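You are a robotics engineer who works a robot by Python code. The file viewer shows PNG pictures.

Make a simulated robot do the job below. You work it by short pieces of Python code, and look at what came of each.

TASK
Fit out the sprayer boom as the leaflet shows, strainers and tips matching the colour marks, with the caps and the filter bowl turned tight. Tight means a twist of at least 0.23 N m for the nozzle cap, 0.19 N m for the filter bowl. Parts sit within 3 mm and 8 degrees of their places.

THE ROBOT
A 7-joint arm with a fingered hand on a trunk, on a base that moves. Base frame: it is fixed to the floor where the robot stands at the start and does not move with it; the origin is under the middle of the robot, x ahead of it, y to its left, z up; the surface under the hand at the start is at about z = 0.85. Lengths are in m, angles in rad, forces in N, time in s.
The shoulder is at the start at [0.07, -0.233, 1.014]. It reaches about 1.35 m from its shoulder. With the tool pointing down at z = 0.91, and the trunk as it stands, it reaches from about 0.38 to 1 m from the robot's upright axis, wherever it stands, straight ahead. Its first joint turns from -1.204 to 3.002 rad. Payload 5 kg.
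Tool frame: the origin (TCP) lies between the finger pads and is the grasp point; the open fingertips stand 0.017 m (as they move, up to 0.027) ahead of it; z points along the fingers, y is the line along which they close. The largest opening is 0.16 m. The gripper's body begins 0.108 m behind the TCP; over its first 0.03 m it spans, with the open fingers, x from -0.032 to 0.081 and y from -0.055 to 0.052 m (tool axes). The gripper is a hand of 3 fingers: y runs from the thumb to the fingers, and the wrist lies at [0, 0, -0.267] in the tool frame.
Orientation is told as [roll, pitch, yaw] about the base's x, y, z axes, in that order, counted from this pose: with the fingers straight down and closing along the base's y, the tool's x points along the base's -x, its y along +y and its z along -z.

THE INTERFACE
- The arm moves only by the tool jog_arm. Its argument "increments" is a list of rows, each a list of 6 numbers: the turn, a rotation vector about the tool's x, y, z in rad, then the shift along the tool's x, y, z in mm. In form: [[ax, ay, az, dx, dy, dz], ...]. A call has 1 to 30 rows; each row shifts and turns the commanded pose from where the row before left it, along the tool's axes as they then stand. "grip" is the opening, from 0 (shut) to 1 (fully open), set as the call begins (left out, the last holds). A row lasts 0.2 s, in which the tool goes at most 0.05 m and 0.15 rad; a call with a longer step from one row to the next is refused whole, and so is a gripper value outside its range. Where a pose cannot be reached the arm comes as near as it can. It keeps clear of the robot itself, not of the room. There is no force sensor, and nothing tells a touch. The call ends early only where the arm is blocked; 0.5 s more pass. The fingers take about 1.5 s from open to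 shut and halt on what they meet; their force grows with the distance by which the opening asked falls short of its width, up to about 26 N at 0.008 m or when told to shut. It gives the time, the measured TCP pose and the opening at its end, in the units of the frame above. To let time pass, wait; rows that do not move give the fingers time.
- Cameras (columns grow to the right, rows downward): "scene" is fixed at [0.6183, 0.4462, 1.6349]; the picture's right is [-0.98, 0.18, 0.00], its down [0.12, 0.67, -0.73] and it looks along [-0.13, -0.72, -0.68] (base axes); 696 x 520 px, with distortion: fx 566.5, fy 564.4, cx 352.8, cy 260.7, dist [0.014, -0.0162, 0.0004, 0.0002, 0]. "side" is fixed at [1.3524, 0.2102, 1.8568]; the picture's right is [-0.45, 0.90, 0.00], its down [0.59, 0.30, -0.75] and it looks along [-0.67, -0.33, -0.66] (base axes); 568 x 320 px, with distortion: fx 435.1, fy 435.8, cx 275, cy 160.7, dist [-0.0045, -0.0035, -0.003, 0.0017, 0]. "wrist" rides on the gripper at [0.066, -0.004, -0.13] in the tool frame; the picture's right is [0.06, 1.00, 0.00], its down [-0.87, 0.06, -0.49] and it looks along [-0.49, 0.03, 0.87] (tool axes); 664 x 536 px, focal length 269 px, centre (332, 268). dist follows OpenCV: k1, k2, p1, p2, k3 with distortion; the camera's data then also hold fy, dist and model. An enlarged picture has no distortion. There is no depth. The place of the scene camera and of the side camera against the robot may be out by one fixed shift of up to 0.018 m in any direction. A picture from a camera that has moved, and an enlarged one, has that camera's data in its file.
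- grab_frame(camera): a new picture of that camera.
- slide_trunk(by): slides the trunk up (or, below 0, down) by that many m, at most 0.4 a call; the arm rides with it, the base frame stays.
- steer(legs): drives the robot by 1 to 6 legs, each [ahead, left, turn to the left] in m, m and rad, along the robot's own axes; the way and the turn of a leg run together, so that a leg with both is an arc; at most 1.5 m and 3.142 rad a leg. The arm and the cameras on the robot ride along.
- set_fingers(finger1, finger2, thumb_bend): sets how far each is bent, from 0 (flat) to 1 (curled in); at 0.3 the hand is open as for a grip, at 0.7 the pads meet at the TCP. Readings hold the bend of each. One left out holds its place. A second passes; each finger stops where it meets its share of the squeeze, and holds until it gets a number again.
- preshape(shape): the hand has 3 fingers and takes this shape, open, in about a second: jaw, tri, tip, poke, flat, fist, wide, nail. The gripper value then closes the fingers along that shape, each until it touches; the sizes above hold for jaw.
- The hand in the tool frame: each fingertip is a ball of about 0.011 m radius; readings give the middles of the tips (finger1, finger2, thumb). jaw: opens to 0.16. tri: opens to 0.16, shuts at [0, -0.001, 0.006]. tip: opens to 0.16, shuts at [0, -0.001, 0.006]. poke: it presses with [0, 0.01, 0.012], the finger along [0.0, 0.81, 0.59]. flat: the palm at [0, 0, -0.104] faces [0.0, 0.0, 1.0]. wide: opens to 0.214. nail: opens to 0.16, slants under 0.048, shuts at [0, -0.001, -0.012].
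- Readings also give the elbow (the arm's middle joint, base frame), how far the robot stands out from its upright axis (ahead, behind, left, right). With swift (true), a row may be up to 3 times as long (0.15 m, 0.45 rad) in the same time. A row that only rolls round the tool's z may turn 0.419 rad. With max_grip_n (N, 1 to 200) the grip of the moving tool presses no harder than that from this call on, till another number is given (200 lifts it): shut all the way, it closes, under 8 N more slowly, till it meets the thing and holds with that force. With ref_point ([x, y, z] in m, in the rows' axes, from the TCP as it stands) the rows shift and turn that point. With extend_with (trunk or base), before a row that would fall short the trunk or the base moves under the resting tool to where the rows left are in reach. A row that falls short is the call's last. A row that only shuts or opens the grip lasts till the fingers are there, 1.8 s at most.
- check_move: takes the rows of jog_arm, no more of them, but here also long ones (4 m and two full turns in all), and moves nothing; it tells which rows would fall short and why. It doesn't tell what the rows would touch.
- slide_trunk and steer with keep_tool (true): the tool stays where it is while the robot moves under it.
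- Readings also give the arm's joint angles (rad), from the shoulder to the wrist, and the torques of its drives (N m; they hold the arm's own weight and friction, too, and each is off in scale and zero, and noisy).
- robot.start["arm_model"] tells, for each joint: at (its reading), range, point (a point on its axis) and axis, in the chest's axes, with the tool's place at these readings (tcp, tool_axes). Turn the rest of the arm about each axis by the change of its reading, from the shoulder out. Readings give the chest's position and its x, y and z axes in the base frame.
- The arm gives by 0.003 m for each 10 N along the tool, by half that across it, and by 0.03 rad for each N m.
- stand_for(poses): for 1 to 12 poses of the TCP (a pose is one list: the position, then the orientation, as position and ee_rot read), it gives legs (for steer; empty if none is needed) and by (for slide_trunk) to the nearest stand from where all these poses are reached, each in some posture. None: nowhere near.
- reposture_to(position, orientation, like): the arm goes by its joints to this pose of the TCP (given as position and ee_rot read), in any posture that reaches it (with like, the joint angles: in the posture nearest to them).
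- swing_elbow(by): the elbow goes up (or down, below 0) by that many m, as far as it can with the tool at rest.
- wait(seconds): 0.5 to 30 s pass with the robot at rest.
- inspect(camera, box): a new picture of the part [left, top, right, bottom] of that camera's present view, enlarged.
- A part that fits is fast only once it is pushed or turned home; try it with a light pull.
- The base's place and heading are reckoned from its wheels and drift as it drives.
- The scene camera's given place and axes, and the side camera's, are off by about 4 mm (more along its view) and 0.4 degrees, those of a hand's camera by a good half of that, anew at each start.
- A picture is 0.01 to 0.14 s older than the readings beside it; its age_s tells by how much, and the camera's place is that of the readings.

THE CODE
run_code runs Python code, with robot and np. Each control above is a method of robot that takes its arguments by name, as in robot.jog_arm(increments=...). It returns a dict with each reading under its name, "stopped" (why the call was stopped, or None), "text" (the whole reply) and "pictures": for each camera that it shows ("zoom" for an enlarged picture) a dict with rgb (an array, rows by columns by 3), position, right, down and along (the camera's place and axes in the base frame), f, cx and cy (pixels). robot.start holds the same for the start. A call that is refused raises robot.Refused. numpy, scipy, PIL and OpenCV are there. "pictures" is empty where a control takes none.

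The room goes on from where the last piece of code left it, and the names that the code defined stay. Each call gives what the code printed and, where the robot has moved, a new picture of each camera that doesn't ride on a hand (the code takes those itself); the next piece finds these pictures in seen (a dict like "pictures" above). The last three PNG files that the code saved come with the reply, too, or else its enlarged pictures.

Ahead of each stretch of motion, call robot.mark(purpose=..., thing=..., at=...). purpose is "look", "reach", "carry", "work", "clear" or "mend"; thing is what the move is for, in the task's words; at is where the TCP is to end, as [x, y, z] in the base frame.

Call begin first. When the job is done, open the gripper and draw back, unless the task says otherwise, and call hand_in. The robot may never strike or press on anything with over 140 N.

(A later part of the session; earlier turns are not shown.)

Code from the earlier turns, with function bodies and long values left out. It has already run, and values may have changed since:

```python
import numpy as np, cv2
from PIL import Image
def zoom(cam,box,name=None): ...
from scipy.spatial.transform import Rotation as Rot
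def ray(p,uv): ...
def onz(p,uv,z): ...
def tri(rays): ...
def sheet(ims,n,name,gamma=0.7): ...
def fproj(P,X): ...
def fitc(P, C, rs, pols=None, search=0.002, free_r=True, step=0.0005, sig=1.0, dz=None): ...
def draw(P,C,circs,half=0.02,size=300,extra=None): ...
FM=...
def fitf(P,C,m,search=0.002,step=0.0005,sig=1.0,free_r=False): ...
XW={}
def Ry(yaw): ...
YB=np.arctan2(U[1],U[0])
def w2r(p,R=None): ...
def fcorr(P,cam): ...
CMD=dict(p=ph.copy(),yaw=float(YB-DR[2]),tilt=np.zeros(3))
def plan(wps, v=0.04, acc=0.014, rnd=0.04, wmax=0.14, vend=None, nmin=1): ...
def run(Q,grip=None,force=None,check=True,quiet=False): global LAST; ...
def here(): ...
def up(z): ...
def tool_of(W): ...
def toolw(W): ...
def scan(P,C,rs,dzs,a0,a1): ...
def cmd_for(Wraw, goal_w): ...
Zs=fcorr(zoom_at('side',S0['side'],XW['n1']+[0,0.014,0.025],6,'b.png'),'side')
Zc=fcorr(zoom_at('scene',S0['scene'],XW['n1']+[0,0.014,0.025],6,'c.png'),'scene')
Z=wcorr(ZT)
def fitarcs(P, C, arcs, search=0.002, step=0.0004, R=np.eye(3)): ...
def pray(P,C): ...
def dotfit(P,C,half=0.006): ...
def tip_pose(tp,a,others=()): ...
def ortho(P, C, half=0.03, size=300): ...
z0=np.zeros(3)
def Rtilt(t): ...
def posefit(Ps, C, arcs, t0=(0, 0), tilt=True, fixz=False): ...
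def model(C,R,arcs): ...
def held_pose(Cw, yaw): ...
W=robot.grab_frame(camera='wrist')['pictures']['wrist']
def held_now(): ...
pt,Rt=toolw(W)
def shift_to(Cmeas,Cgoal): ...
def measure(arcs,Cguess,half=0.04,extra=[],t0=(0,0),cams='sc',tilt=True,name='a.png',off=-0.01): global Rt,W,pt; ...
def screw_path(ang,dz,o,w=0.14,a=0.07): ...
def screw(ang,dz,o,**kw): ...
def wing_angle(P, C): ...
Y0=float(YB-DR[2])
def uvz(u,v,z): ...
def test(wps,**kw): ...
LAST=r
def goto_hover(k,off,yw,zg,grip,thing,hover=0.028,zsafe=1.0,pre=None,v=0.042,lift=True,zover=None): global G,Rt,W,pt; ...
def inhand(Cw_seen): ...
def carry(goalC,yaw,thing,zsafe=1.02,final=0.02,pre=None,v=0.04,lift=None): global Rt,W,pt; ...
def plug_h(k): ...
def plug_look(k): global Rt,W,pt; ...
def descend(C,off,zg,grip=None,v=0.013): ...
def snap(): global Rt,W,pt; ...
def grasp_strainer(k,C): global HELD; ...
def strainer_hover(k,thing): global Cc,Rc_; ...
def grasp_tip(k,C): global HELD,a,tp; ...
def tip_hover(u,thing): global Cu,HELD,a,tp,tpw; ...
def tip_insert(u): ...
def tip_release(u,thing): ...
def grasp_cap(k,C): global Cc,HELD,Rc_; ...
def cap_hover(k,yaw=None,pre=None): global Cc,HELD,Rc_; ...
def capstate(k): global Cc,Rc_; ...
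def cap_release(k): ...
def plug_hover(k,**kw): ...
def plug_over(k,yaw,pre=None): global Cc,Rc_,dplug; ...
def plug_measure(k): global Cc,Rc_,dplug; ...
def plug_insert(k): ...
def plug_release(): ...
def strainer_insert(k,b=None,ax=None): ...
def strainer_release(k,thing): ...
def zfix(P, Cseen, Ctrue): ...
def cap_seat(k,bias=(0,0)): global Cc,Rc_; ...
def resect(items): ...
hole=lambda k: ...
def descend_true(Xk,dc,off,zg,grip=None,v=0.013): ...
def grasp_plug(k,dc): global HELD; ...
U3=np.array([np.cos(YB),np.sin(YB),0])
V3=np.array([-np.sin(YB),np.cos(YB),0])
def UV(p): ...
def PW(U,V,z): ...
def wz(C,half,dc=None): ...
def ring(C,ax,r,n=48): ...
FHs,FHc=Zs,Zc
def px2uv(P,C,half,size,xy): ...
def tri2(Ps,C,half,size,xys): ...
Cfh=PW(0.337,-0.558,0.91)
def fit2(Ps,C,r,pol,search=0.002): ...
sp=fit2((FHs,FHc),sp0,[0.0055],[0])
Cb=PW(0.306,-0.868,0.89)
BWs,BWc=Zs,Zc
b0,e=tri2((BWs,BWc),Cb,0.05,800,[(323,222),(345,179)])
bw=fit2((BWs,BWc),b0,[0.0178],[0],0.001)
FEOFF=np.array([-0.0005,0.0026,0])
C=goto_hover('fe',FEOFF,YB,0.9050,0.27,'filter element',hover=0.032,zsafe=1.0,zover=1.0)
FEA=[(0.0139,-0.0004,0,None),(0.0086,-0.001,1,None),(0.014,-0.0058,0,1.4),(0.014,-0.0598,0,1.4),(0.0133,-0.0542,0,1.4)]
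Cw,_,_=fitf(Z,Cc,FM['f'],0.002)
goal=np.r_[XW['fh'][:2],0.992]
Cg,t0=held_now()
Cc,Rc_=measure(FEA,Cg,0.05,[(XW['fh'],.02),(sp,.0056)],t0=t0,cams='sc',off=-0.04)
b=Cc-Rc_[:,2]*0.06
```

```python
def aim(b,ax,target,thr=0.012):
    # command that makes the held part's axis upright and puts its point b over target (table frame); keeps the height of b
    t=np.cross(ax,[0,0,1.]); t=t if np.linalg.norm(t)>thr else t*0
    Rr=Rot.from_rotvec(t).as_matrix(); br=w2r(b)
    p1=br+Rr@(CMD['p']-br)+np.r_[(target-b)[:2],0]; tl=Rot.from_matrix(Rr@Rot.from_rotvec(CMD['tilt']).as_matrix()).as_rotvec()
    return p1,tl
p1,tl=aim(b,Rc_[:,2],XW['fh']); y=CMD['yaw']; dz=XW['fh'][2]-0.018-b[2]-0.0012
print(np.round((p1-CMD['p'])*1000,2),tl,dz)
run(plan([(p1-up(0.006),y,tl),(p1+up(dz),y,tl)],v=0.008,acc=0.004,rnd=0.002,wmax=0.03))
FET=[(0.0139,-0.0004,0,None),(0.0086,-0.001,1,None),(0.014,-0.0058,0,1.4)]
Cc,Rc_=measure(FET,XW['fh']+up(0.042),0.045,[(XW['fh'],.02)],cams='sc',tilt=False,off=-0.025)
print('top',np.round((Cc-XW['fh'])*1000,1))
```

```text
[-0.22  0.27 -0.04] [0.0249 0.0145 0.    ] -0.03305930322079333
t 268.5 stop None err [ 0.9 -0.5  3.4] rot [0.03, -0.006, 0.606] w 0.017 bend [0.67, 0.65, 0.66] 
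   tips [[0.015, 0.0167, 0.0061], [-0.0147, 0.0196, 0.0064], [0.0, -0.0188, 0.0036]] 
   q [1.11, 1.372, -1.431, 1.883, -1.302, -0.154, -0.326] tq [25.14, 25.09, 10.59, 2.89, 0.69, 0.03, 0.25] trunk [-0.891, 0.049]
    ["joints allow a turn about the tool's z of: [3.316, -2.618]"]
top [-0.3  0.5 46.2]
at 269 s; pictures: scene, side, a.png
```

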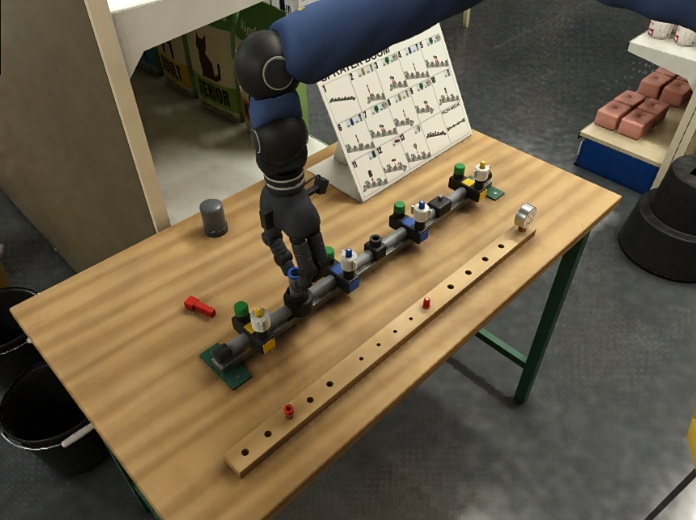

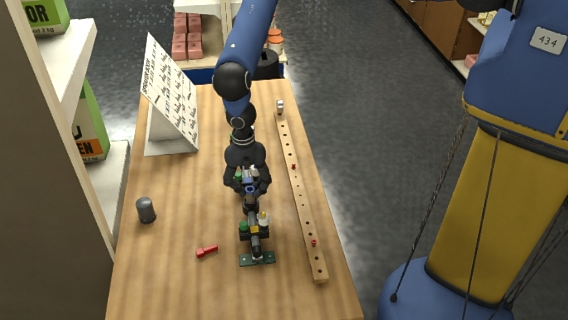

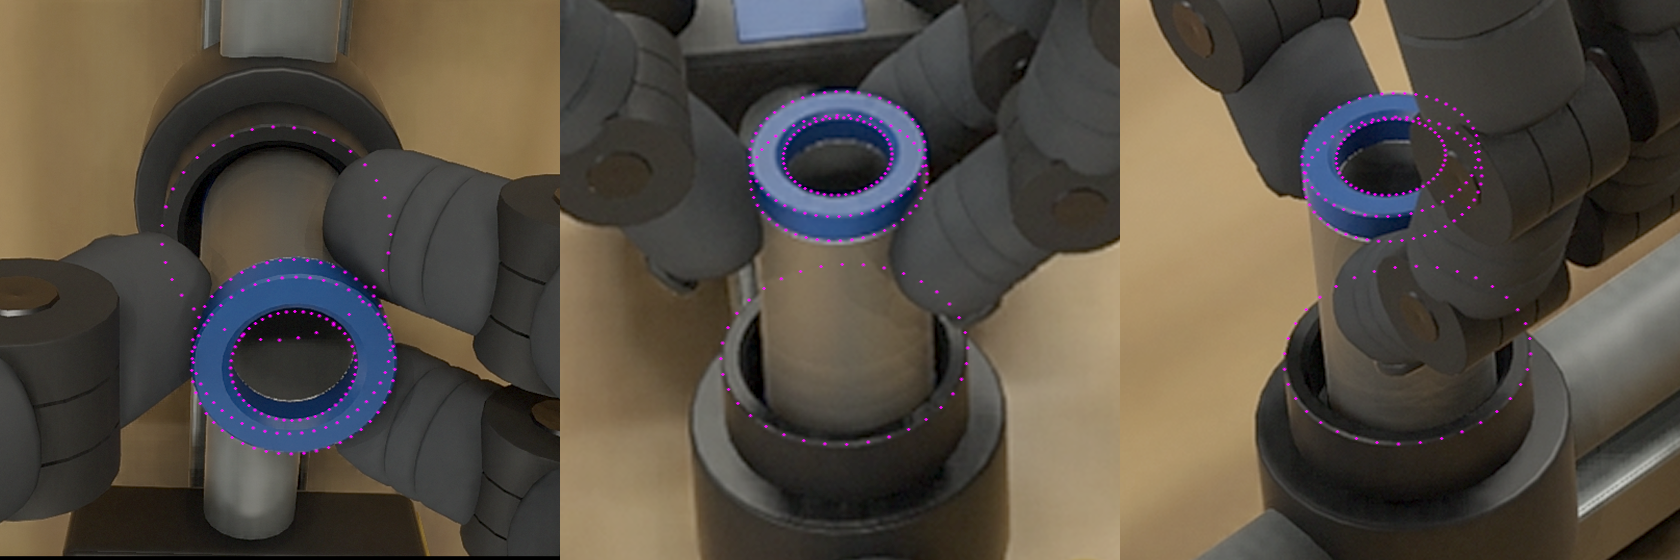

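```python
r0=XW['fh']
sheet([draw(P,Cfh+up(0.002),[(r0-up(d),.016),(r0-up(d),.008)],0.022,700) for d in (0.014,0.018) for P in (FHs,FHc)],2,'a.png',0.4)
```

```text
at 269 s; pictures: a.png
```

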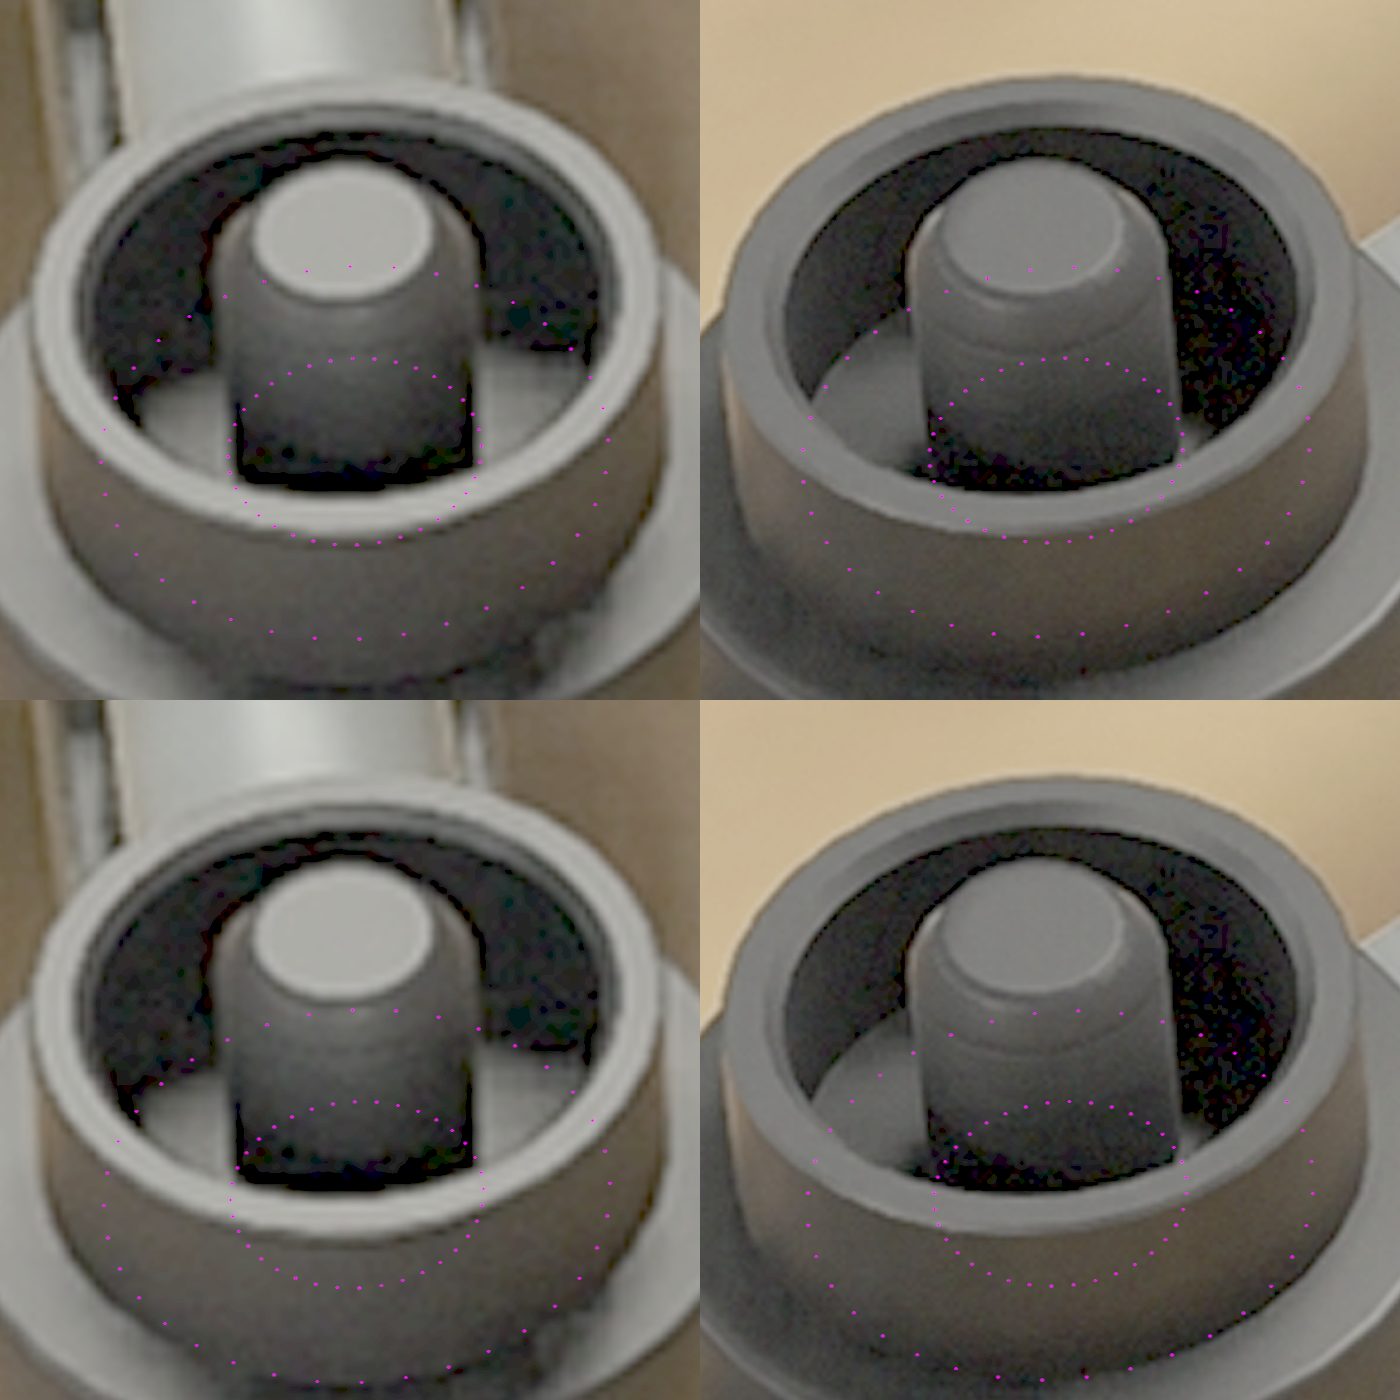

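```python
robot.mark(purpose='clear',thing='filter element',at=list(map(float,CMD['p']+up(0.05))))
q=here(); q[2]+=0.0035; run(q,quiet=True); run(here(),grip=0.3)
Cc,Rc_=measure(FET,XW['fh']+up(0.046),0.045,[(XW['fh'],.02)],cams='sc',tilt=False,off=-0.025)
print('top',np.round((Cc-XW['fh'])*1000,1))
SH1=fcorr(zoom('scene',[0,0,348,260]),'scene'); SH2=fcorr(zoom('side',[0,0,284,160]),'side'); SH3=fcorr(zoom('side',[0,120,284,280]),'side')
Image.fromarray(np.asarray(SH1['rgb'])).save('b.png')
sheet([np.asarray(SH2['rgb']),np.asarray(SH3['rgb'])],1,'c.png',0.8)
```

```text
t 270.4 stop None err [ 0.9 -0.3 -0.4] rot [0.032, -0.006, 0.604] w 0.0478 bend [0.58, 0.58, 0.58] 
   tips [[0.0151, 0.0338, 0.006], [-0.0157, 0.0343, 0.0062], [-0.0002, -0.0349, 0.0037]] 
   q [1.108, 1.372, -1.431, 1.887, -1.304, -0.155, -0.325] tq [29.69, 29.82, 13.68, 2.87, 0.13, 0.12, 0.09] trunk [-0.891, 0.049]
    ["joints allow a turn about the tool's z of: [3.316, -2.618]"]
top [ 0.2  0.9 46.3]
at 270 s; pictures: scene, side, a.png, b.png, c.png
```

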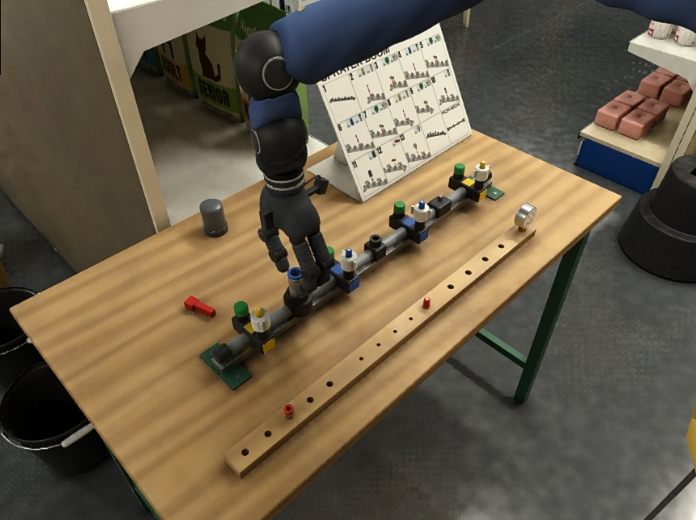

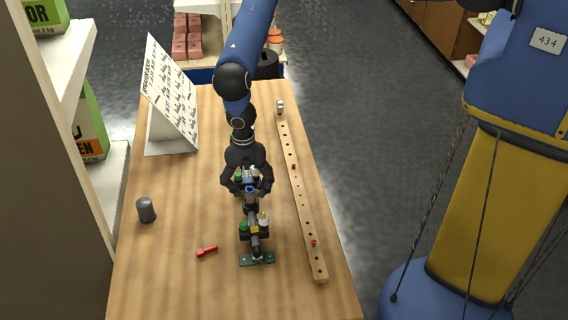

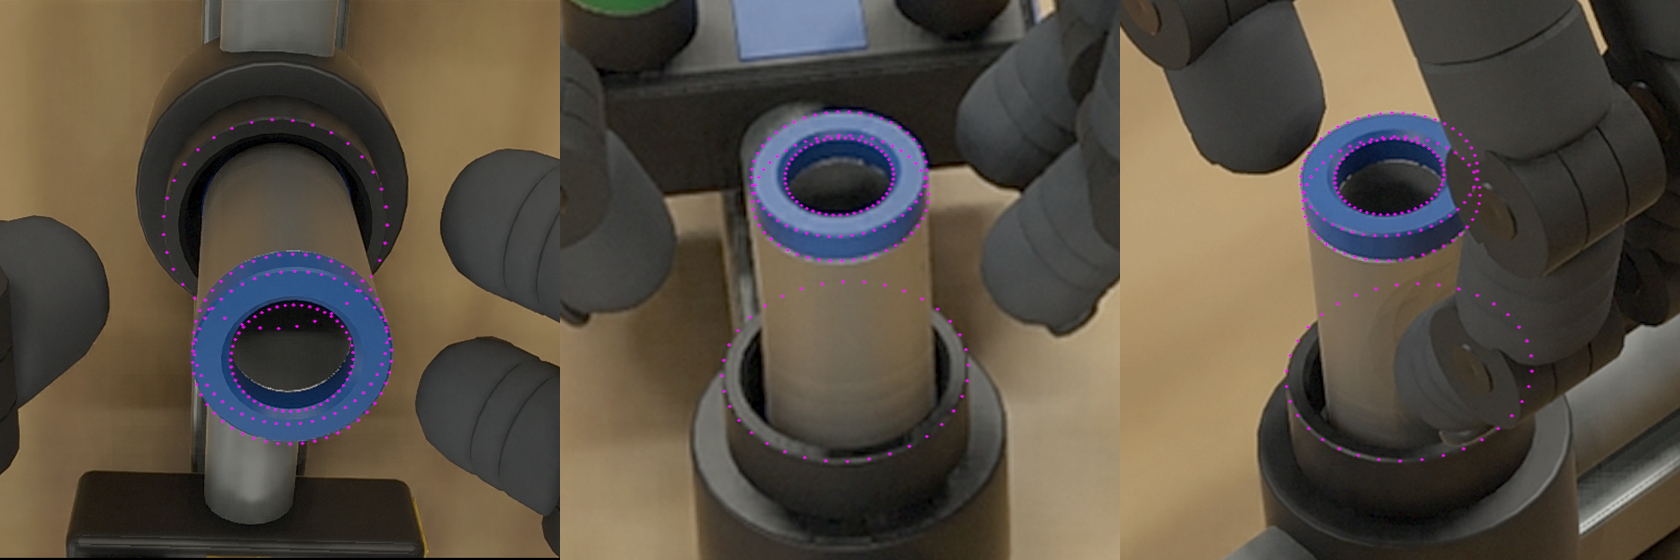

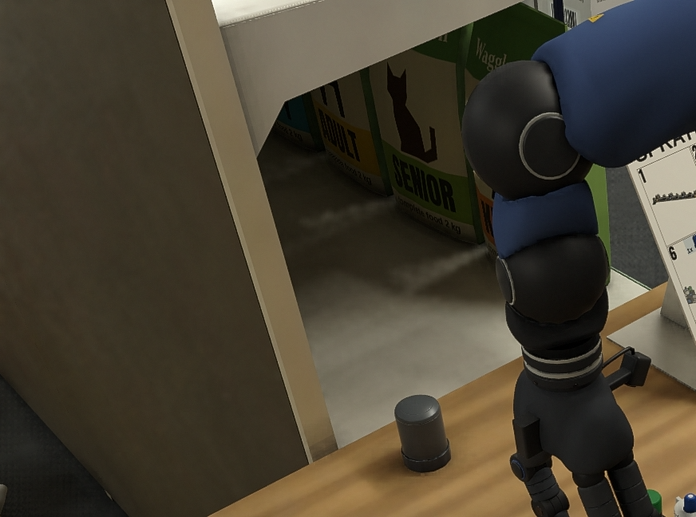

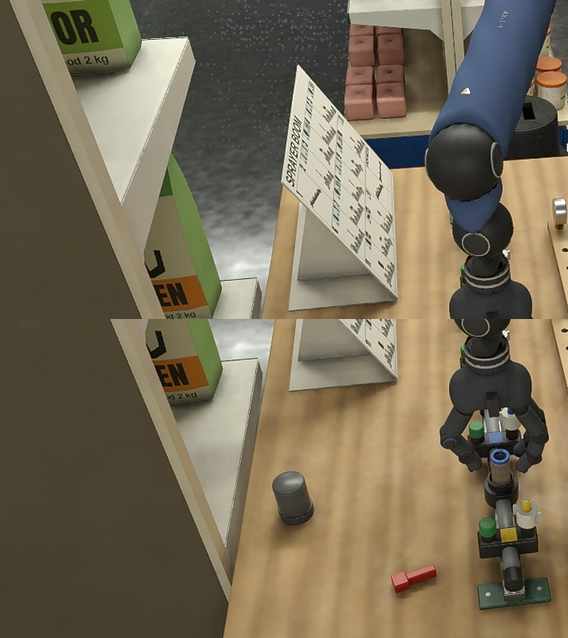

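```python
p,e=tri([ray(SH1,np.array([218.,27])),ray(SH2,np.array([120.,205]))]); print('upper shelf top at upright',UV(p),e)
print('front corner at that height',UV(onz(SH2,np.array([190.,38]),p[2])), UV(onz(SH1,np.array([330.,2]),p[2])))
p2,e=tri([ray(SH1,np.array([258.,154])),ray(SH2,np.array([142.,265]))]); print('bracket low',UV(p2),e)
# widths of the wrist from the side picture
Sd=fcorr(seen['side'],'side')
for zz,(u0,u1),v in ((1.36,(213,251),80),(1.22,(226,256),115),(1.10,(224,264),157)):
    d=np.dot(np.r_[XW['fh'][:2],zz]-Sd['position'],Sd['along']); print(zz,(u1-u0)*d/Sd['f'],fproj(Sd,np.r_[XW['fh'][:2],zz]))
for yy in (YB-np.pi/2,YB-np.pi/3,YB,YB+np.pi/2):
    G=XW['bw'].copy(); G[2]=0.912; c=w2r(G)
    print(np.degrees(yy-YB),test([(np.r_[CMD['p'][:2],1.02],CMD['yaw'],z0),(np.r_[c[:2],1.0],yy,z0),(c,yy,z0)]))
print(LAST['text'])
```

```text
upper shelf top at upright [ 0.3549 -0.9744  1.3009] [0.0074641507007993345, 0.007464150700798826]
front corner at that height [-0.1153 -0.9761  1.3009] [ 0.2684 -0.9426  1.3009]
bracket low [ 0.3435 -0.981   1.194 ] [0.01848173423922974, 0.01848173423922994]
1.36 0.08674793969733392 [[243.0971  66.1933]]
1.22 0.07488716566525956 [[245.7872 116.2479]]
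1.1 0.1071660686371835 [[247.7519 152.8053]]
-90.0 every row is in reach
-59.99999999999999 every row is in reach
0.0 every row is in reach
90.0 every row is in reach
time_s: 270.4
position: [0.595, -0.2731, 0.9549]
ee_rot: [0.032, -0.006, 0.604]
width: 0.0478
shape: jaw
bend: [0.58, 0.58, 0.58]
fingertips: [[0.0151, 0.0338, 0.006], [-0.0157, 0.0343, 0.0062], [-0.0002, -0.0349, 0.0037]]
joint angles: [1.108, 1.372, -1.431, 1.887, -1.304, -0.155, -0.325]
joint torques: [29.69, 29.82, 13.68, 2.87, 0.13, 0.12, 0.09]
elbow: [0.2046, -0.386, 1.4413]
joints allow a turn about the tool's z of: [3.316, -2.618]
trunk travel left (down, up): [-0.891, 0.049]
robot x, y, heading: [0.1645, 0.4176, -0.206]
stands out: [0.645, 0.28, 0.28, 0.869]
chest position: [0.161, 0.4054, 1.4999]
chest axes: [[0.9794, -0.202, -0.0028], [0.202, 0.9794, 0.0061], [0.0015, -0.0066, 1.0]]
at 270 s; pictures: scene, side
```

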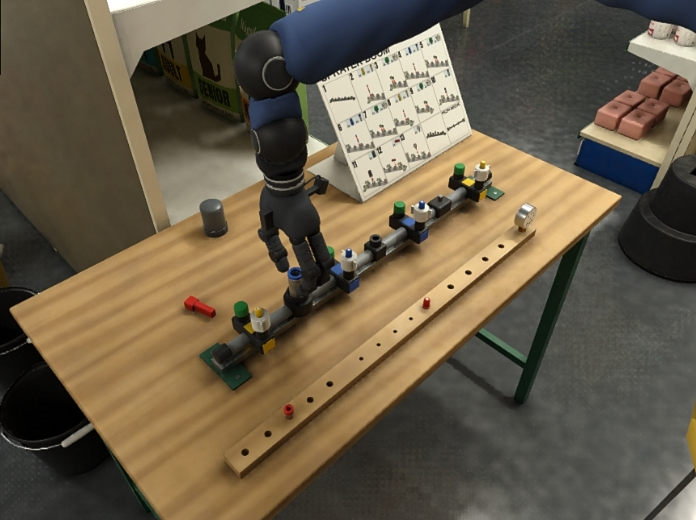

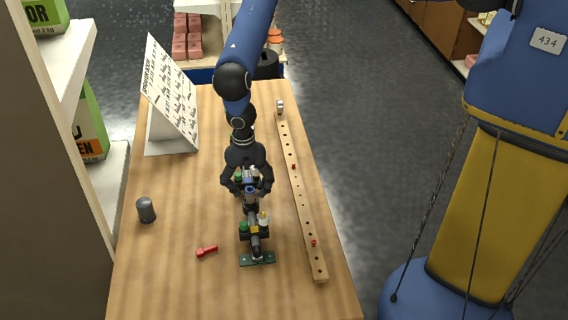

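```python
AM=robot.start['arm_model']; print(AM if not isinstance(AM,dict) else {k:(v if k!='joints' else '...') for k,v in AM.items()})
print([k for k in LAST.keys()])
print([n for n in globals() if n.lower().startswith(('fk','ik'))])
```

```text
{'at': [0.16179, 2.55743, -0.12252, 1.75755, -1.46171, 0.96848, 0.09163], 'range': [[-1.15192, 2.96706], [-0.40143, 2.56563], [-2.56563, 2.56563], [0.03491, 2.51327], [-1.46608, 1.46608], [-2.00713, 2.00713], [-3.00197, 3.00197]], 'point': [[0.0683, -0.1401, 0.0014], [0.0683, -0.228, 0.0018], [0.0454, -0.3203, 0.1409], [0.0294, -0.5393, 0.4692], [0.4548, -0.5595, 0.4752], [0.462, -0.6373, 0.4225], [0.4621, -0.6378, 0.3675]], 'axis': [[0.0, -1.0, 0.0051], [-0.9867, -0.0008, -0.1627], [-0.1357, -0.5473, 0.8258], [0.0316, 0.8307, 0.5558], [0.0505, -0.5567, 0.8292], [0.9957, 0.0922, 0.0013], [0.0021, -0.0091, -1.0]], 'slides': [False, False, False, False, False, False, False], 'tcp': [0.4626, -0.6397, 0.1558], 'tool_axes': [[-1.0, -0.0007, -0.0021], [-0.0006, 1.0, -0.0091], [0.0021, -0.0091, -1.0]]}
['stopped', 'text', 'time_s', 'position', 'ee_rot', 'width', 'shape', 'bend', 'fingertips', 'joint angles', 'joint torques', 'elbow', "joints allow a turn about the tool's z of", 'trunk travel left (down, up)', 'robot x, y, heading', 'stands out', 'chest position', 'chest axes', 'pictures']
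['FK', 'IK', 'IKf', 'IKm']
at 270 s; pictures: none, as the robot has not moved
```

```python
def fkpts(q):
    R=np.eye(3); t=np.zeros(3); pts=[]
    for i in range(7):
        p=np.array(AM['point'][i]); a_=np.array(AM['axis'][i]); pts.append(R@p+t)
        Ri=Rot.from_rotvec(a_/np.linalg.norm(a_)*(q[i]-AM['at'][i])).as_matrix(); t=t+R@(p-Ri@p); R=R@Ri
    Rc=np.array(LAST['chest axes']).T; pc=np.array(LAST['chest position'])
    return [pc+Rc@p for p in pts+[R@np.array(AM['tcp'])+t]],Rc@R@np.array(AM['tool_axes']).T
def follow(q,poses):
    q=np.array(q,float)
    for p,Rg in poses:
        for it in range(8):
            P_,R_=fkpts(q); e=np.r_[p-P_[-1],Rot.from_matrix(Rg@R_.T).as_rotvec()]
            J=np.zeros((6,7))
            for j in range(7):
                d=q.copy(); d[j]+=1e-5; P2,R2=fkpts(d); J[:,j]=np.r_[P2[-1]-P_[-1],Rot.from_matrix(R2@R_.T).as_rotvec()]/1e-5
            q+=np.linalg.pinv(J,1e-3)@e
    return q
q0=np.array(LAST['joint angles']); P_,R_=fkpts(q0); print([UV(p) for p in P_[3:]])
for zt in (1.04,0.912):
    g=np.r_[XW['bw'][:2],zt]; q1=follow(q0,[(P_[-1]+(g-P_[-1])*s,Ry(YB)) for s in np.linspace(0.1,1,10)])
    print(np.round(q1,2),[UV(p) for p in fkpts(q1)[0][3:]])
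```

```text
[array([-0.0546, -0.4374,  1.4382]), array([ 0.3273, -0.583 ,  1.3183]), array([ 0.332 , -0.5666,  1.2256]), array([ 0.3321, -0.565 ,  1.1706]), array([ 0.3324, -0.559 ,  0.959 ])]
[ 1.35  1.09 -1.41  0.93 -1.48 -0.06 -0.98] [array([ 0.0943, -0.5042,  1.4417]), array([ 0.3006, -0.8746,  1.4008]), array([ 0.3052, -0.8714,  1.3067]), array([ 0.3052, -0.8714,  1.2517]), array([ 0.3052, -0.8714,  1.04  ])]
[ 1.22  1.02 -1.48  0.82 -1.29  0.01 -1.02] [array([ 0.1248, -0.5038,  1.3902]), array([ 0.306, -0.871,  1.273]), array([ 0.3052, -0.8714,  1.1787]), array([ 0.3052, -0.8714,  1.1237]), array([ 0.3052, -0.8714,  0.912 ])]
at 270 s; pictures: none, as the robot has not moved
```

```python
FM['b']=[(0.0178,0,0),(0.0236,-0.0075,0)]
BWOFF=np.array([-0.0004,0.0013,0])
C=goto_hover('bw',BWOFF,YB,0.912,0.42,'filter bowl',hover=0.03,zsafe=1.0,zover=0.99)
```

```text
rows 14
t 274.1 stop None err [-0.4 -2.1 -0.8] rot [0.002, 0.003, 0.604] w 0.0667 bend [0.53, 0.53, 0.53] 
   tips [[0.0142, 0.0443, 0.006], [-0.0151, 0.0435, 0.0065], [-0.0005, -0.0453, 0.0063]] 
   q [1.353, 1.058, -1.669, 0.897, -1.276, 0.089, -0.949] tq [49.03, 16.87, 10.67, -1.45, 0.0, 0.2, 0.05] trunk [-0.891, 0.049]
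    ["joints allow a turn about the tool's z of: [4.014, -2.269]"]
seen-model [1.27 2.51 0.  ] in tool [-2.78  3.11 18.16] tool-goal [ 0.39 -0.37 28.95]
at 274 s; pictures: scene, side, a.png
```

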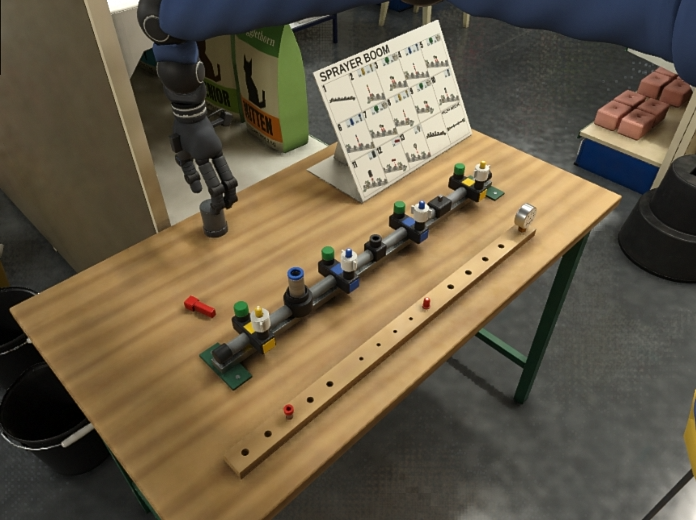

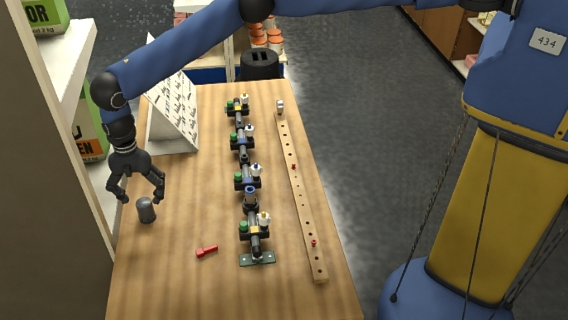

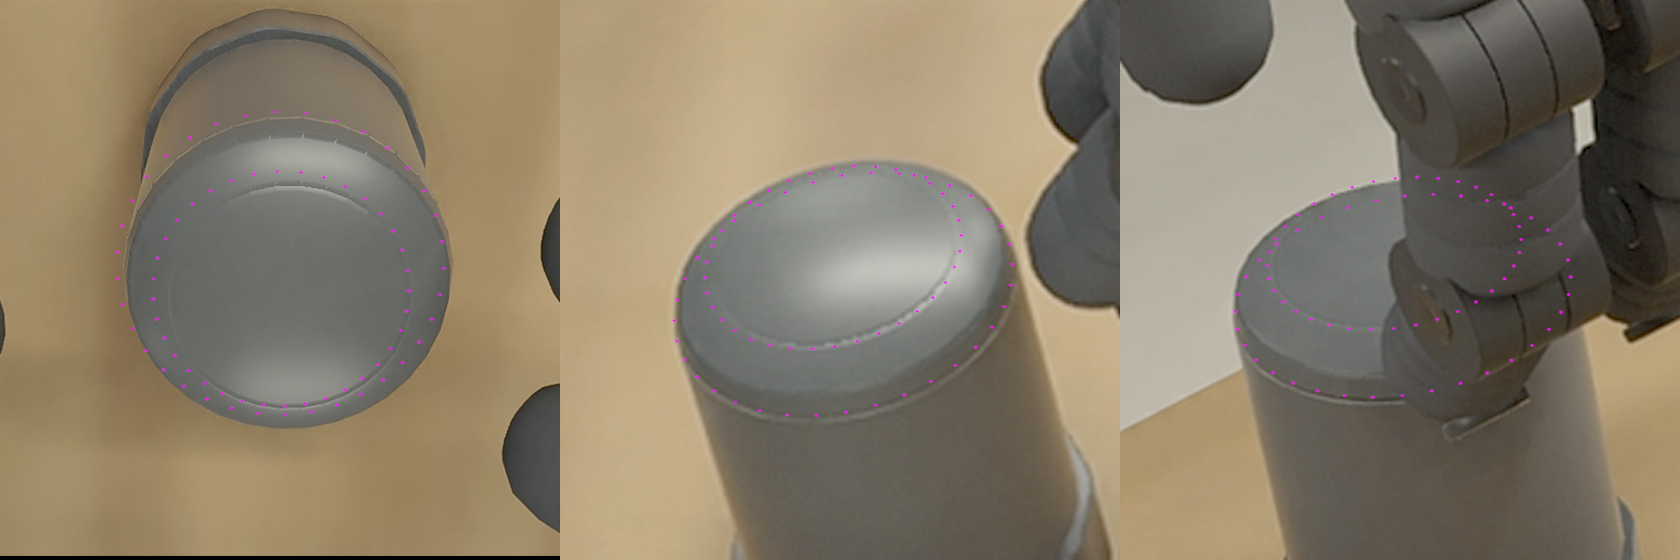

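```python
C0=XW['bw']+U3*0.0013+V3*0.0012
C1,r1,_=fitc(Z,C0,[0.017],[0],0.001,True); print(np.round((C1-XW['bw'])*1000,2),r1,np.round(Rt.T@(C1-pt)*1000,2))
for a0,a1 in ((-1.3,1.3),(np.pi-1.3,np.pi+1.3)):
    print([tuple(map(float,x)) for x in scan(Z,C1,np.arange(0.021,0.028,0.0002),np.arange(-0.076,0.001,0.0003),a0,a1)])
Zw=wz(XW['bw']-up(0.03),0.05)
cs=[(C1,r1[0]),(C1-up(.0045),.0232),(C1-up(.0085),.0235),(C1-up(.056),.0256),(C1-up(.072),.0256),(C1-up(.056),.0235)]
sheet([draw(Zw,XW['bw']-up(0.025),cs,0.045,900)]+[draw(BWc,Cb,[(c_-C1+XW['bw'],r_) for c_,r_ in cs],0.05,900)],2,'a.png',0.55)
```

```text
[0.21 1.62 0.  ] [0.017] [-1.4   2.98 18.16]
[(24.0, -55.0, 1.03), (23.8, -56.2, 0.98), (25.6, -54.7, 0.85), (23.8, -7.3, 0.84), (23.6, -8.2, 0.82)]
[(23.0, -4.3, 1.01), (26.2, -16.3, 0.54), (26.6, -18.1, 0.53), (27.0, -19.0, 0.52), (21.4, -9.1, 0.51)]
at 274 s; pictures: a.png
```

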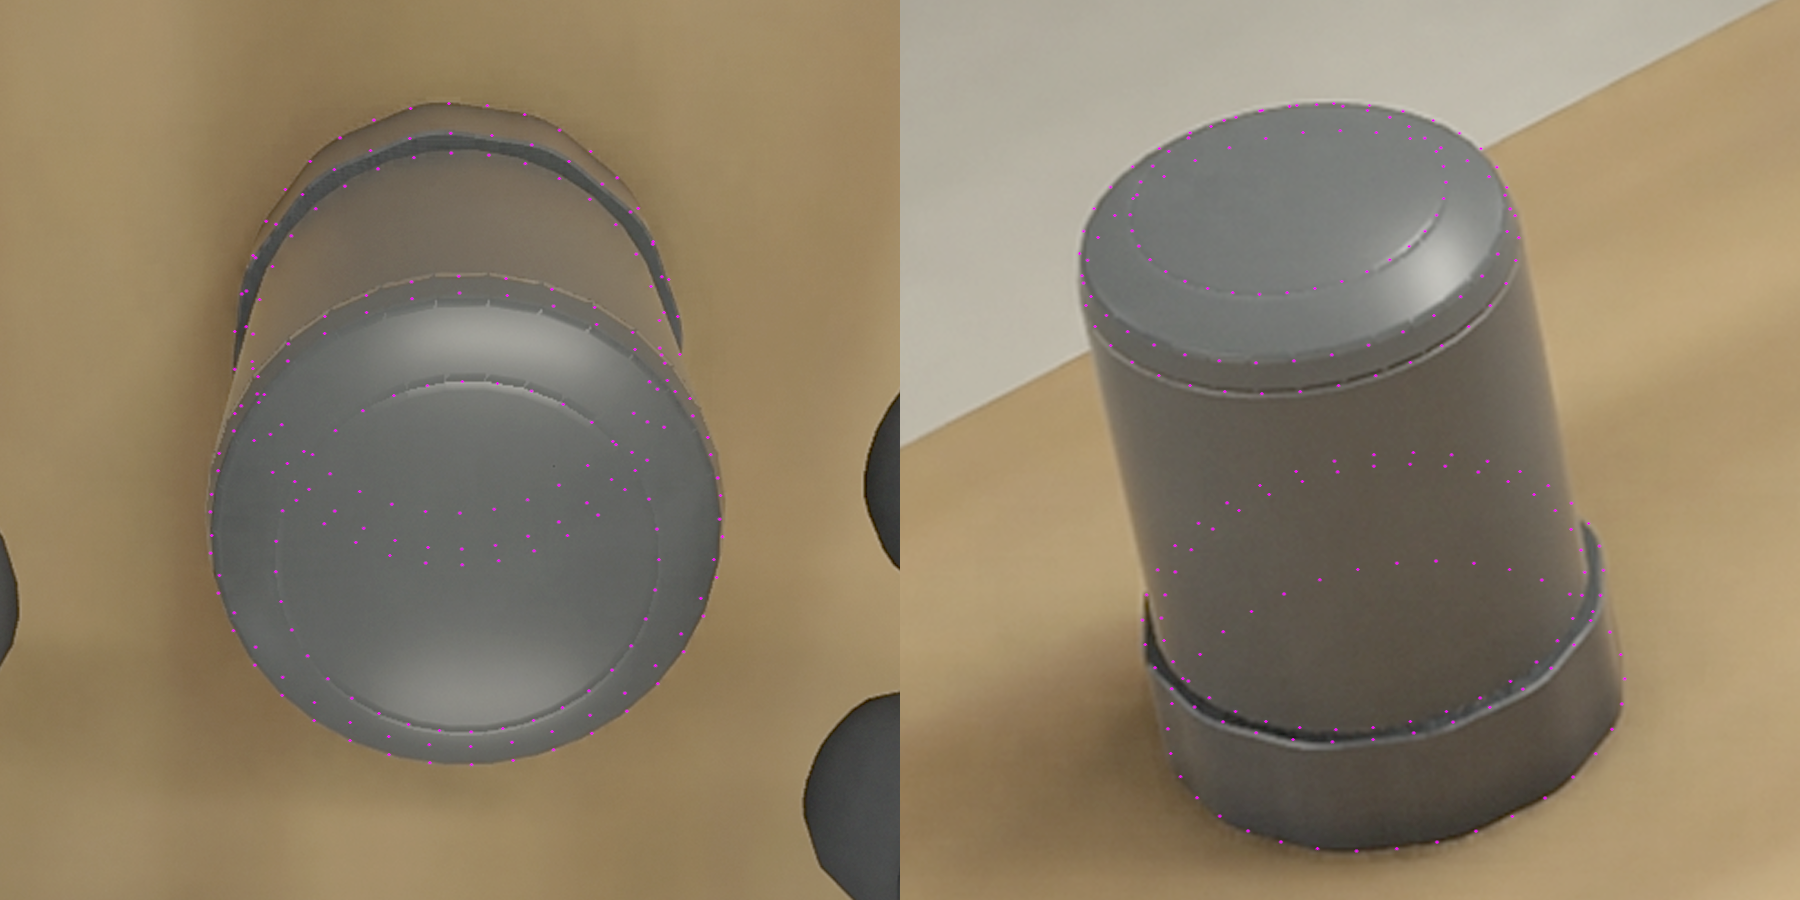

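```python
FM['b']=[(0.017,0,0),(0.0235,-0.0083,0)]
descend(C1,BWOFF,0.912)
run(here(),grip=0,force=16)
BWA=[(0.017,0,0,None),(0.0235,-0.0083,0,1.4),(0.0235,-0.056,0,1.3),(0.0255,-0.056,0,1.4),(0.0255,-0.072,0,1.4)]
Cc,Rc_=measure(BWA,XW['bw'].copy(),0.055,cams='sc',off=-0.03)
Cw=fitarcs(Z,Cc+(C1-XW['bw']),[(0.017,0,0,-np.pi,np.pi),(0.023,-0.0043,0,np.pi-1.2,np.pi+1.2),(0.0235,-0.0083,0,-1.2,1.2)],0.002)
print('moved',np.round((Cc-XW['bw'])*1000,1),'axis',Rc_[:,2],'in tool',np.round(Rt.T@(Cw-pt)*1000,1))
```

```text
corr [-0.18  1.99] zerr -0.9
t 275.4 stop None err [-2.  -0.9  1.2] rot [0.004, 0.003, 0.604] w 0.0667 bend [0.53, 0.53, 0.53] 
   tips [[0.0142, 0.0443, 0.006], [-0.0151, 0.0435, 0.0065], [-0.0005, -0.0453, 0.0063]] 
   q [1.311, 1.042, -1.667, 0.878, -1.237, 0.096, -0.949] tq [49.36, 19.63, 9.72, -1.13, 0.11, -0.11, 0.19] trunk [-0.891, 0.049]
    ["joints allow a turn about the tool's z of: [4.189, -2.443]"]
t 277.3 stop None err [-1.6 -0.8  1.3] rot [0.004, 0.002, 0.606] w 0.0391 bend [0.6, 0.6, 0.6] 
   tips [[0.0149, 0.0305, 0.0057], [-0.0145, 0.0299, 0.0064], [0.0001, -0.0302, 0.0049]] 
   q [1.311, 1.042, -1.667, 0.876, -1.237, 0.096, -0.949] tq [48.55, 19.78, 9.92, -1.24, 0.14, 0.01, 0.25] trunk [-0.891, 0.049]
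    ["joints allow a turn about the tool's z of: [4.189, -2.443]"]
moved [-0.4 -0.8  0.3] axis [ 0.0125 -0.0693  0.9975] in tool [ 680.7 -535.6 1041.9]
at 277 s; pictures: scene, side, a.png
```

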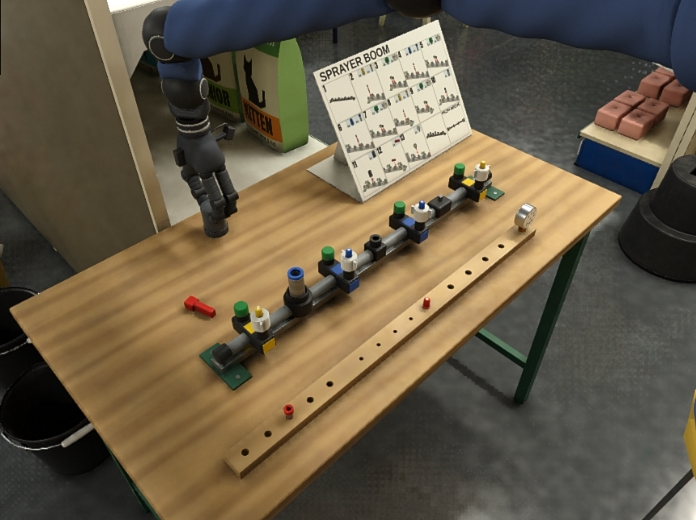

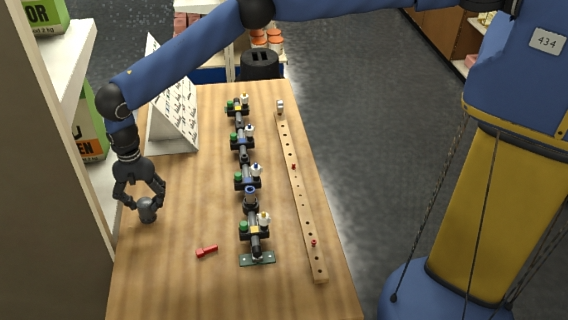

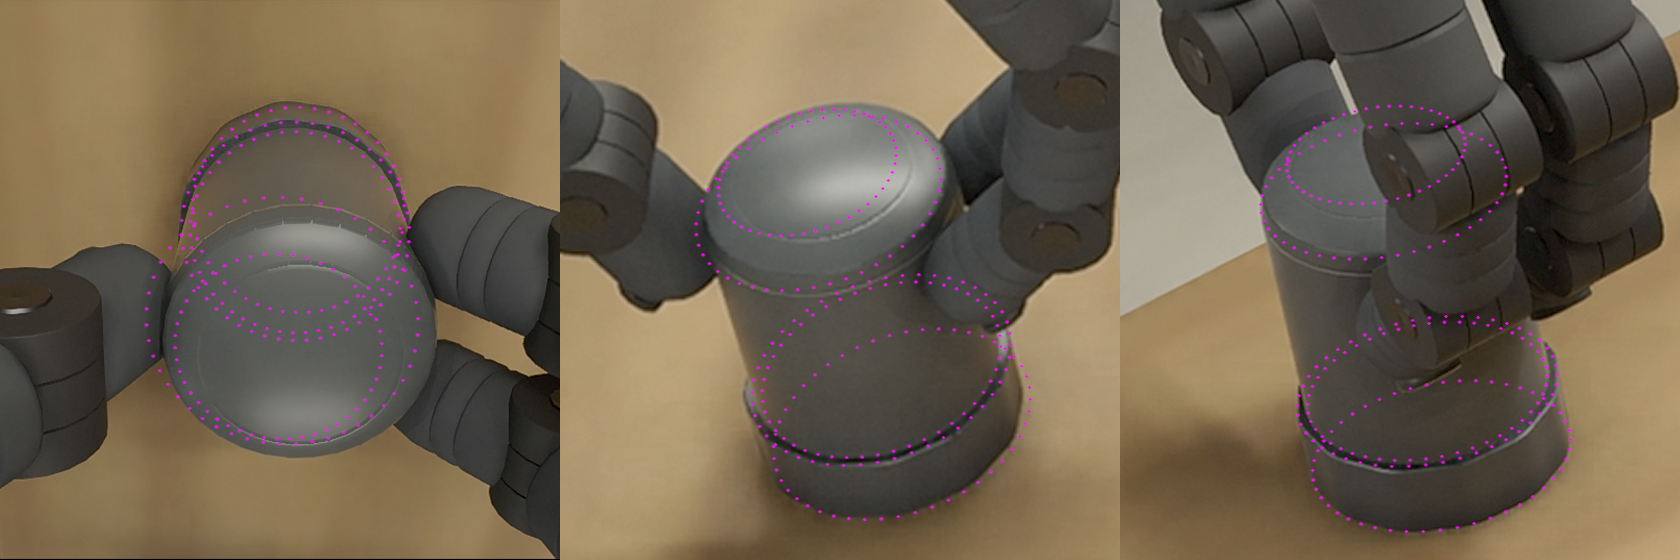

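```python
print(C1-XW['bw'])
Cc,Rc_=posefit([Zs,Zc],XW['bw']+V3*0.0022+U3*0.0008,BWA)
Cw,_,_=fitc(Z,Cc+V3*0.0005,[0.017,0.023],[0,0],0.0015,False,dz=[0,-0.0043])
print('moved',np.round((Cc-XW['bw'])*1000,1),'axis',Rc_[:,2],'in tool',np.round(Rt.T@(Cw-pt)*1000,1),np.round((Cw-Cc)*1000,1))
sheet([draw(P,XW['bw']-up(0.03),model(c_,Rc_,BWA),0.05,600) for P,c_ in ((Z,Cw),(Zs,Cc),(Zc,Cc))],3,'a.png',0.6)
```

```text
[0.0002 0.0016 0.    ]
moved [-0.3  2.7  0.5] axis [0.0159 0.0187 0.9997] in tool [ 680.7 -535.6 1041.8] [-1.2  0.2  0. ]
at 277 s; pictures: a.png
```

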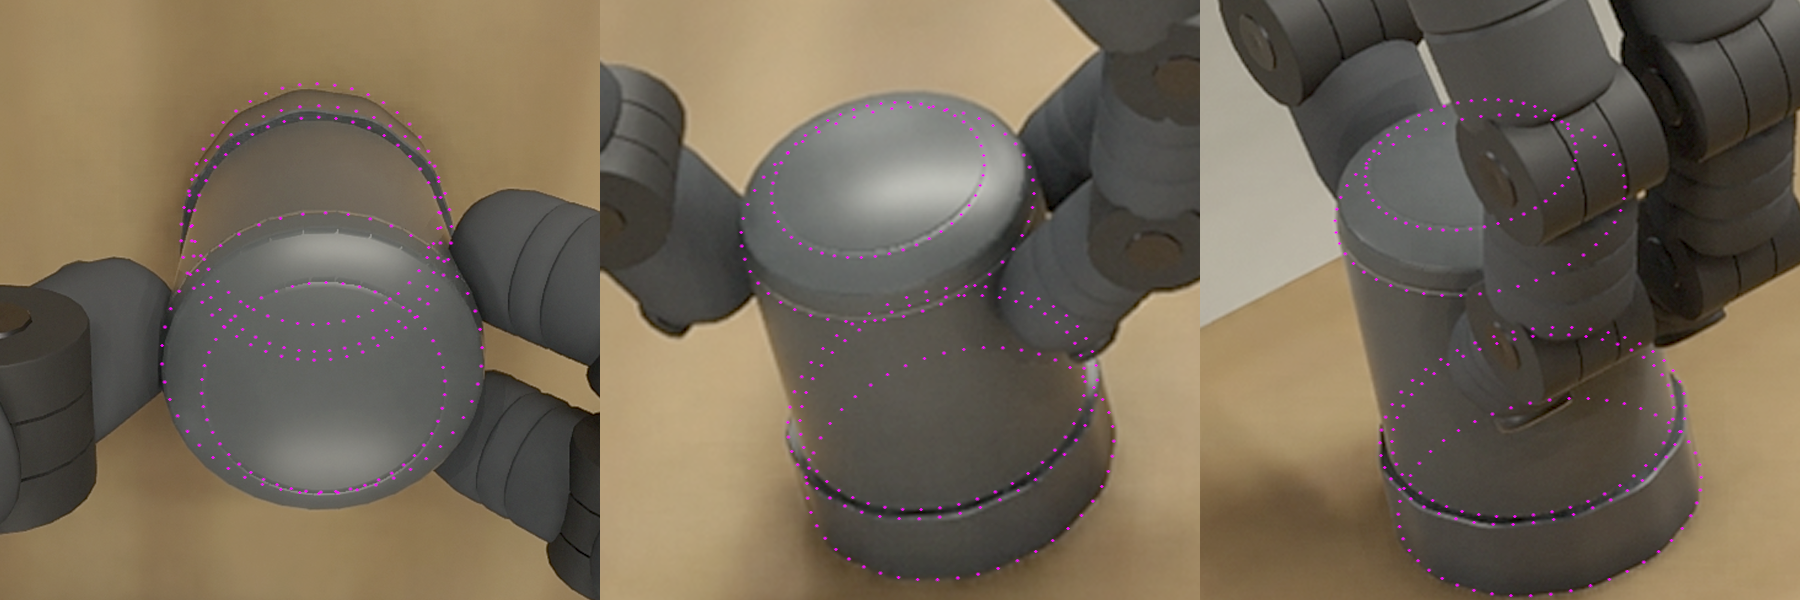

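```python
import types
used={}
for n,f in list(globals().items()):
    if isinstance(f,types.FunctionType) and f.__globals__ is globals():
        def names(co):
            s=set(co.co_names)
            for c_ in co.co_consts:
                if isinstance(c_,types.CodeType): s|=names(c_)
            return s
        for g_ in names(f.__code__):
            if g_ in globals() and not isinstance(globals()[g_],(types.FunctionType,types.ModuleType,type)): used.setdefault(g_,[]).append(n)
print({k:v[:4] for k,v in used.items()})
```

```text
{'robot': ['zoom', 'chk', 'wview', 'run'], 'T': ['ray', 'proj', 'fproj', 'circ'], 'S0': ['mosaic', 'look3'], 'x': ['fitc', 'BA', 'IK', 'fitarcs'], 'FM': ['fm', 'capstate', 'grasp_strainer', 'strainer_hover'], 'FIX': ['BA'], 'DR': ['BA', 'r2w', 'w2r', 'capstate'], 'XW': ['BA', 'wview', 'addview', 'capstate'], 'X': ['BA'], 'VIEWS': ['BA', 'wview', 'addview'], 'BO': ['BA', 'wview', 'addview'], 'CAL': ['BA', 'wcorr', 'fcorr'], 'groups': ['BA'], 'PIV': ['BA', 'r2w', 'w2r'], 'AA': ['FK'], 'q0': ['FK'], 'AM': ['FK', 'fkpts'], 'TR': ['FK'], 'AP': ['FK'], 'half': ['IK', 'IKf'], 'QR': ['IK', 'evalstand', 'show', 'IKm'], 'mid': ['IK', 'IKf'], 'TT': ['evalstand'], 'YB': ['evalstand', 'show', 'ev', 'chk'], 'U': ['show', 'ev', 'uvz'], 'V': ['show', 'ev', 'uvz'], 'TK': ['ev'], 'Rc': ['chk'], 'pc': ['chk'], 'LAST': ['wview', 'run', 'addview', 'descend'], 'CMD': ['plan', 'torows', 'brief', 'run'], 'LOG': ['run'], 'RCT': ['tool_of'], 'C0': ['tool_of'], 'W': ['look3', 'measure', 'goto_hover', 'plug_look'], 'Zs': ['look3', 'measure', 'capstate', 'grasp_strainer'], 'Z': ['look3', 'tip_pose', 'measure', 'capstate'], 'Zc': ['look3', 'measure', 'plug_h', 'strainer_hover'], 'o': ['dotfit'], 'P': ['posefit'], 'HELD': ['held_pose', 'held_now', 'grasp_strainer',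 'grasp_tip'], 'Rt': ['held_now', 'measure', 'capstate', 'goto_hover'], 'pt': ['held_now', 'measure', 'capstate', 'goto_hover'], 'CAPA': ['capstate', 'grasp_cap', 'cap_hover'], 'Cc': ['capstate', 'strainer_hover', 'strainer_insert', 'grasp_cap'], 'Rc_': ['capstate', 'strainer_hover', 'strainer_insert', 'grasp_cap'], 'z0': ['goto_hover'], 'G': ['goto_hover'], 'STROFF': ['grasp_strainer'], 'STRA': ['strainer_hover'], 'Y0': ['strainer_hover', 'strainer_insert', 'tip_hover', 'tip_insert'], 'a': ['grasp_tip', 'tip_hover', 'tip_insert'], 'TIPOFF': ['grasp_tip'], 'tp': ['grasp_tip', 'tip_hover', 'tip_insert'], 'Cu': ['tip_hover', 'tip_insert'], 'tpw': ['tip_hover', 'tip_insert'], 'CAPOFF': ['grasp_cap'], 'PLUGW': ['plug_hover', 'grasp_plug', 'plug_over', 'plug_measure'], 'PLUGOFF': ['plug_hover', 'grasp_plug'], 'PLUGA': ['grasp_plug'], 'dplug': ['plug_over', 'plug_measure', 'plug_insert'], 'V3': ['UV', 'PW'], 'U3': ['UV', 'PW']}
at 277 s; pictures: none, as the robot has not moved
```

```python
import linecache
src=linecache.getlines(tool_of.__code__.co_filename)
print(''.join(l for l in src if 'C0' in l or 'RCT' in l))
```

```text
C0=np.array([0.0655,-0.0041,-0.1303])
RCT=np.mean([V_['R']@V_['tool'][1] for V_ in VIEWS.values() if 'tool' in V_],axis=0); u_,_,v_=np.linalg.svd(RCT); RCT=u_@v_
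    R=camR(W).T@RCT; return W['position']-R@C0,R
at 277 s; pictures: none, as the robot has not moved
```

```python
C0=np.array([0.0655,-0.0041,-0.1303]); pt,Rt=toolw(W)
o=Rt.T@(Cw-pt); print('in tool',np.round(o*1000,1),Rt.T@Rc_[:,2])
assert np.linalg.norm(o[:2])<0.005 and -0.014<o[2]<-0.005
HELD=dict(o=o,a=np.array([0,0,-1.]))
YS=YB+np.radians(143)
hp=held_pose(np.r_[XW['fh'][:2],0.917+0.006+0.072],YS); p0=CMD['p'].copy(); y0=CMD['yaw']
robot.mark(purpose='carry',thing='filter bowl',at=list(map(float,hp[0]-up(0.015))))
m_=p0+(hp[0]-p0)*0.65
w=[(np.r_[p0[:2],0.985],y0+0.06*(YS-y0),z0),(np.r_[m_[:2],1.05],y0+0.70*(YS-y0),z0),(np.r_[hp[0][:2],1.05],YS-0.02*(YS-y0),z0),hp]
Q=plan(w,v=0.04,acc=0.010,vend=0.007,rnd=[0.04,0.08,0.025],wmax=0.145); print(len(Q))
run(Q)
snap(); Cg,t0=held_now()
Cc,Rc_=measure(BWA,Cg,0.06,[(XW['fh'],.02)],t0=t0,cams='sc',off=-0.045)
b=Cc-Rc_[:,2]*0.072
print('top',np.round((Cc-XW['fh'])*1000,1),'bottom',np.round((b-XW['fh'])*1000,1),'axis',Rc_[:,2],'pred',np.round((held_now()[0]-XW['fh'])*1000,1))
```

```text
in tool [ -0.6   1.9 -11.2] [-0.0229  0.0108 -0.9997]
24
t 282.7 stop None err [ 0.2 -2.7  0.5] rot [-0.002, -0.006, 3.101] w 0.0388 bend [0.6, 0.6, 0.6] 
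   tips [[0.0149, 0.0305, 0.0057], [-0.0145, 0.0299, 0.0064], [0.0001, -0.0302, 0.0049]] 
   q [1.452, 1.379, -1.785, 1.936, -1.272, -0.138, -2.768] tq [31.19, 10.78, 13.21, 3.18, 0.07, 0.17, 0.16] trunk [-0.891, 0.049]
    ["joints allow a turn about the tool's z of: [5.76, -0.175]"]
top [ 0.3 -0.7 77.6] bottom [ 0.9 -0.5  5.6] axis [-0.009  -0.0036  1.    ] pred [ 1.4 -0.7 76.3]
at 283 s; pictures: scene, side, a.png
```

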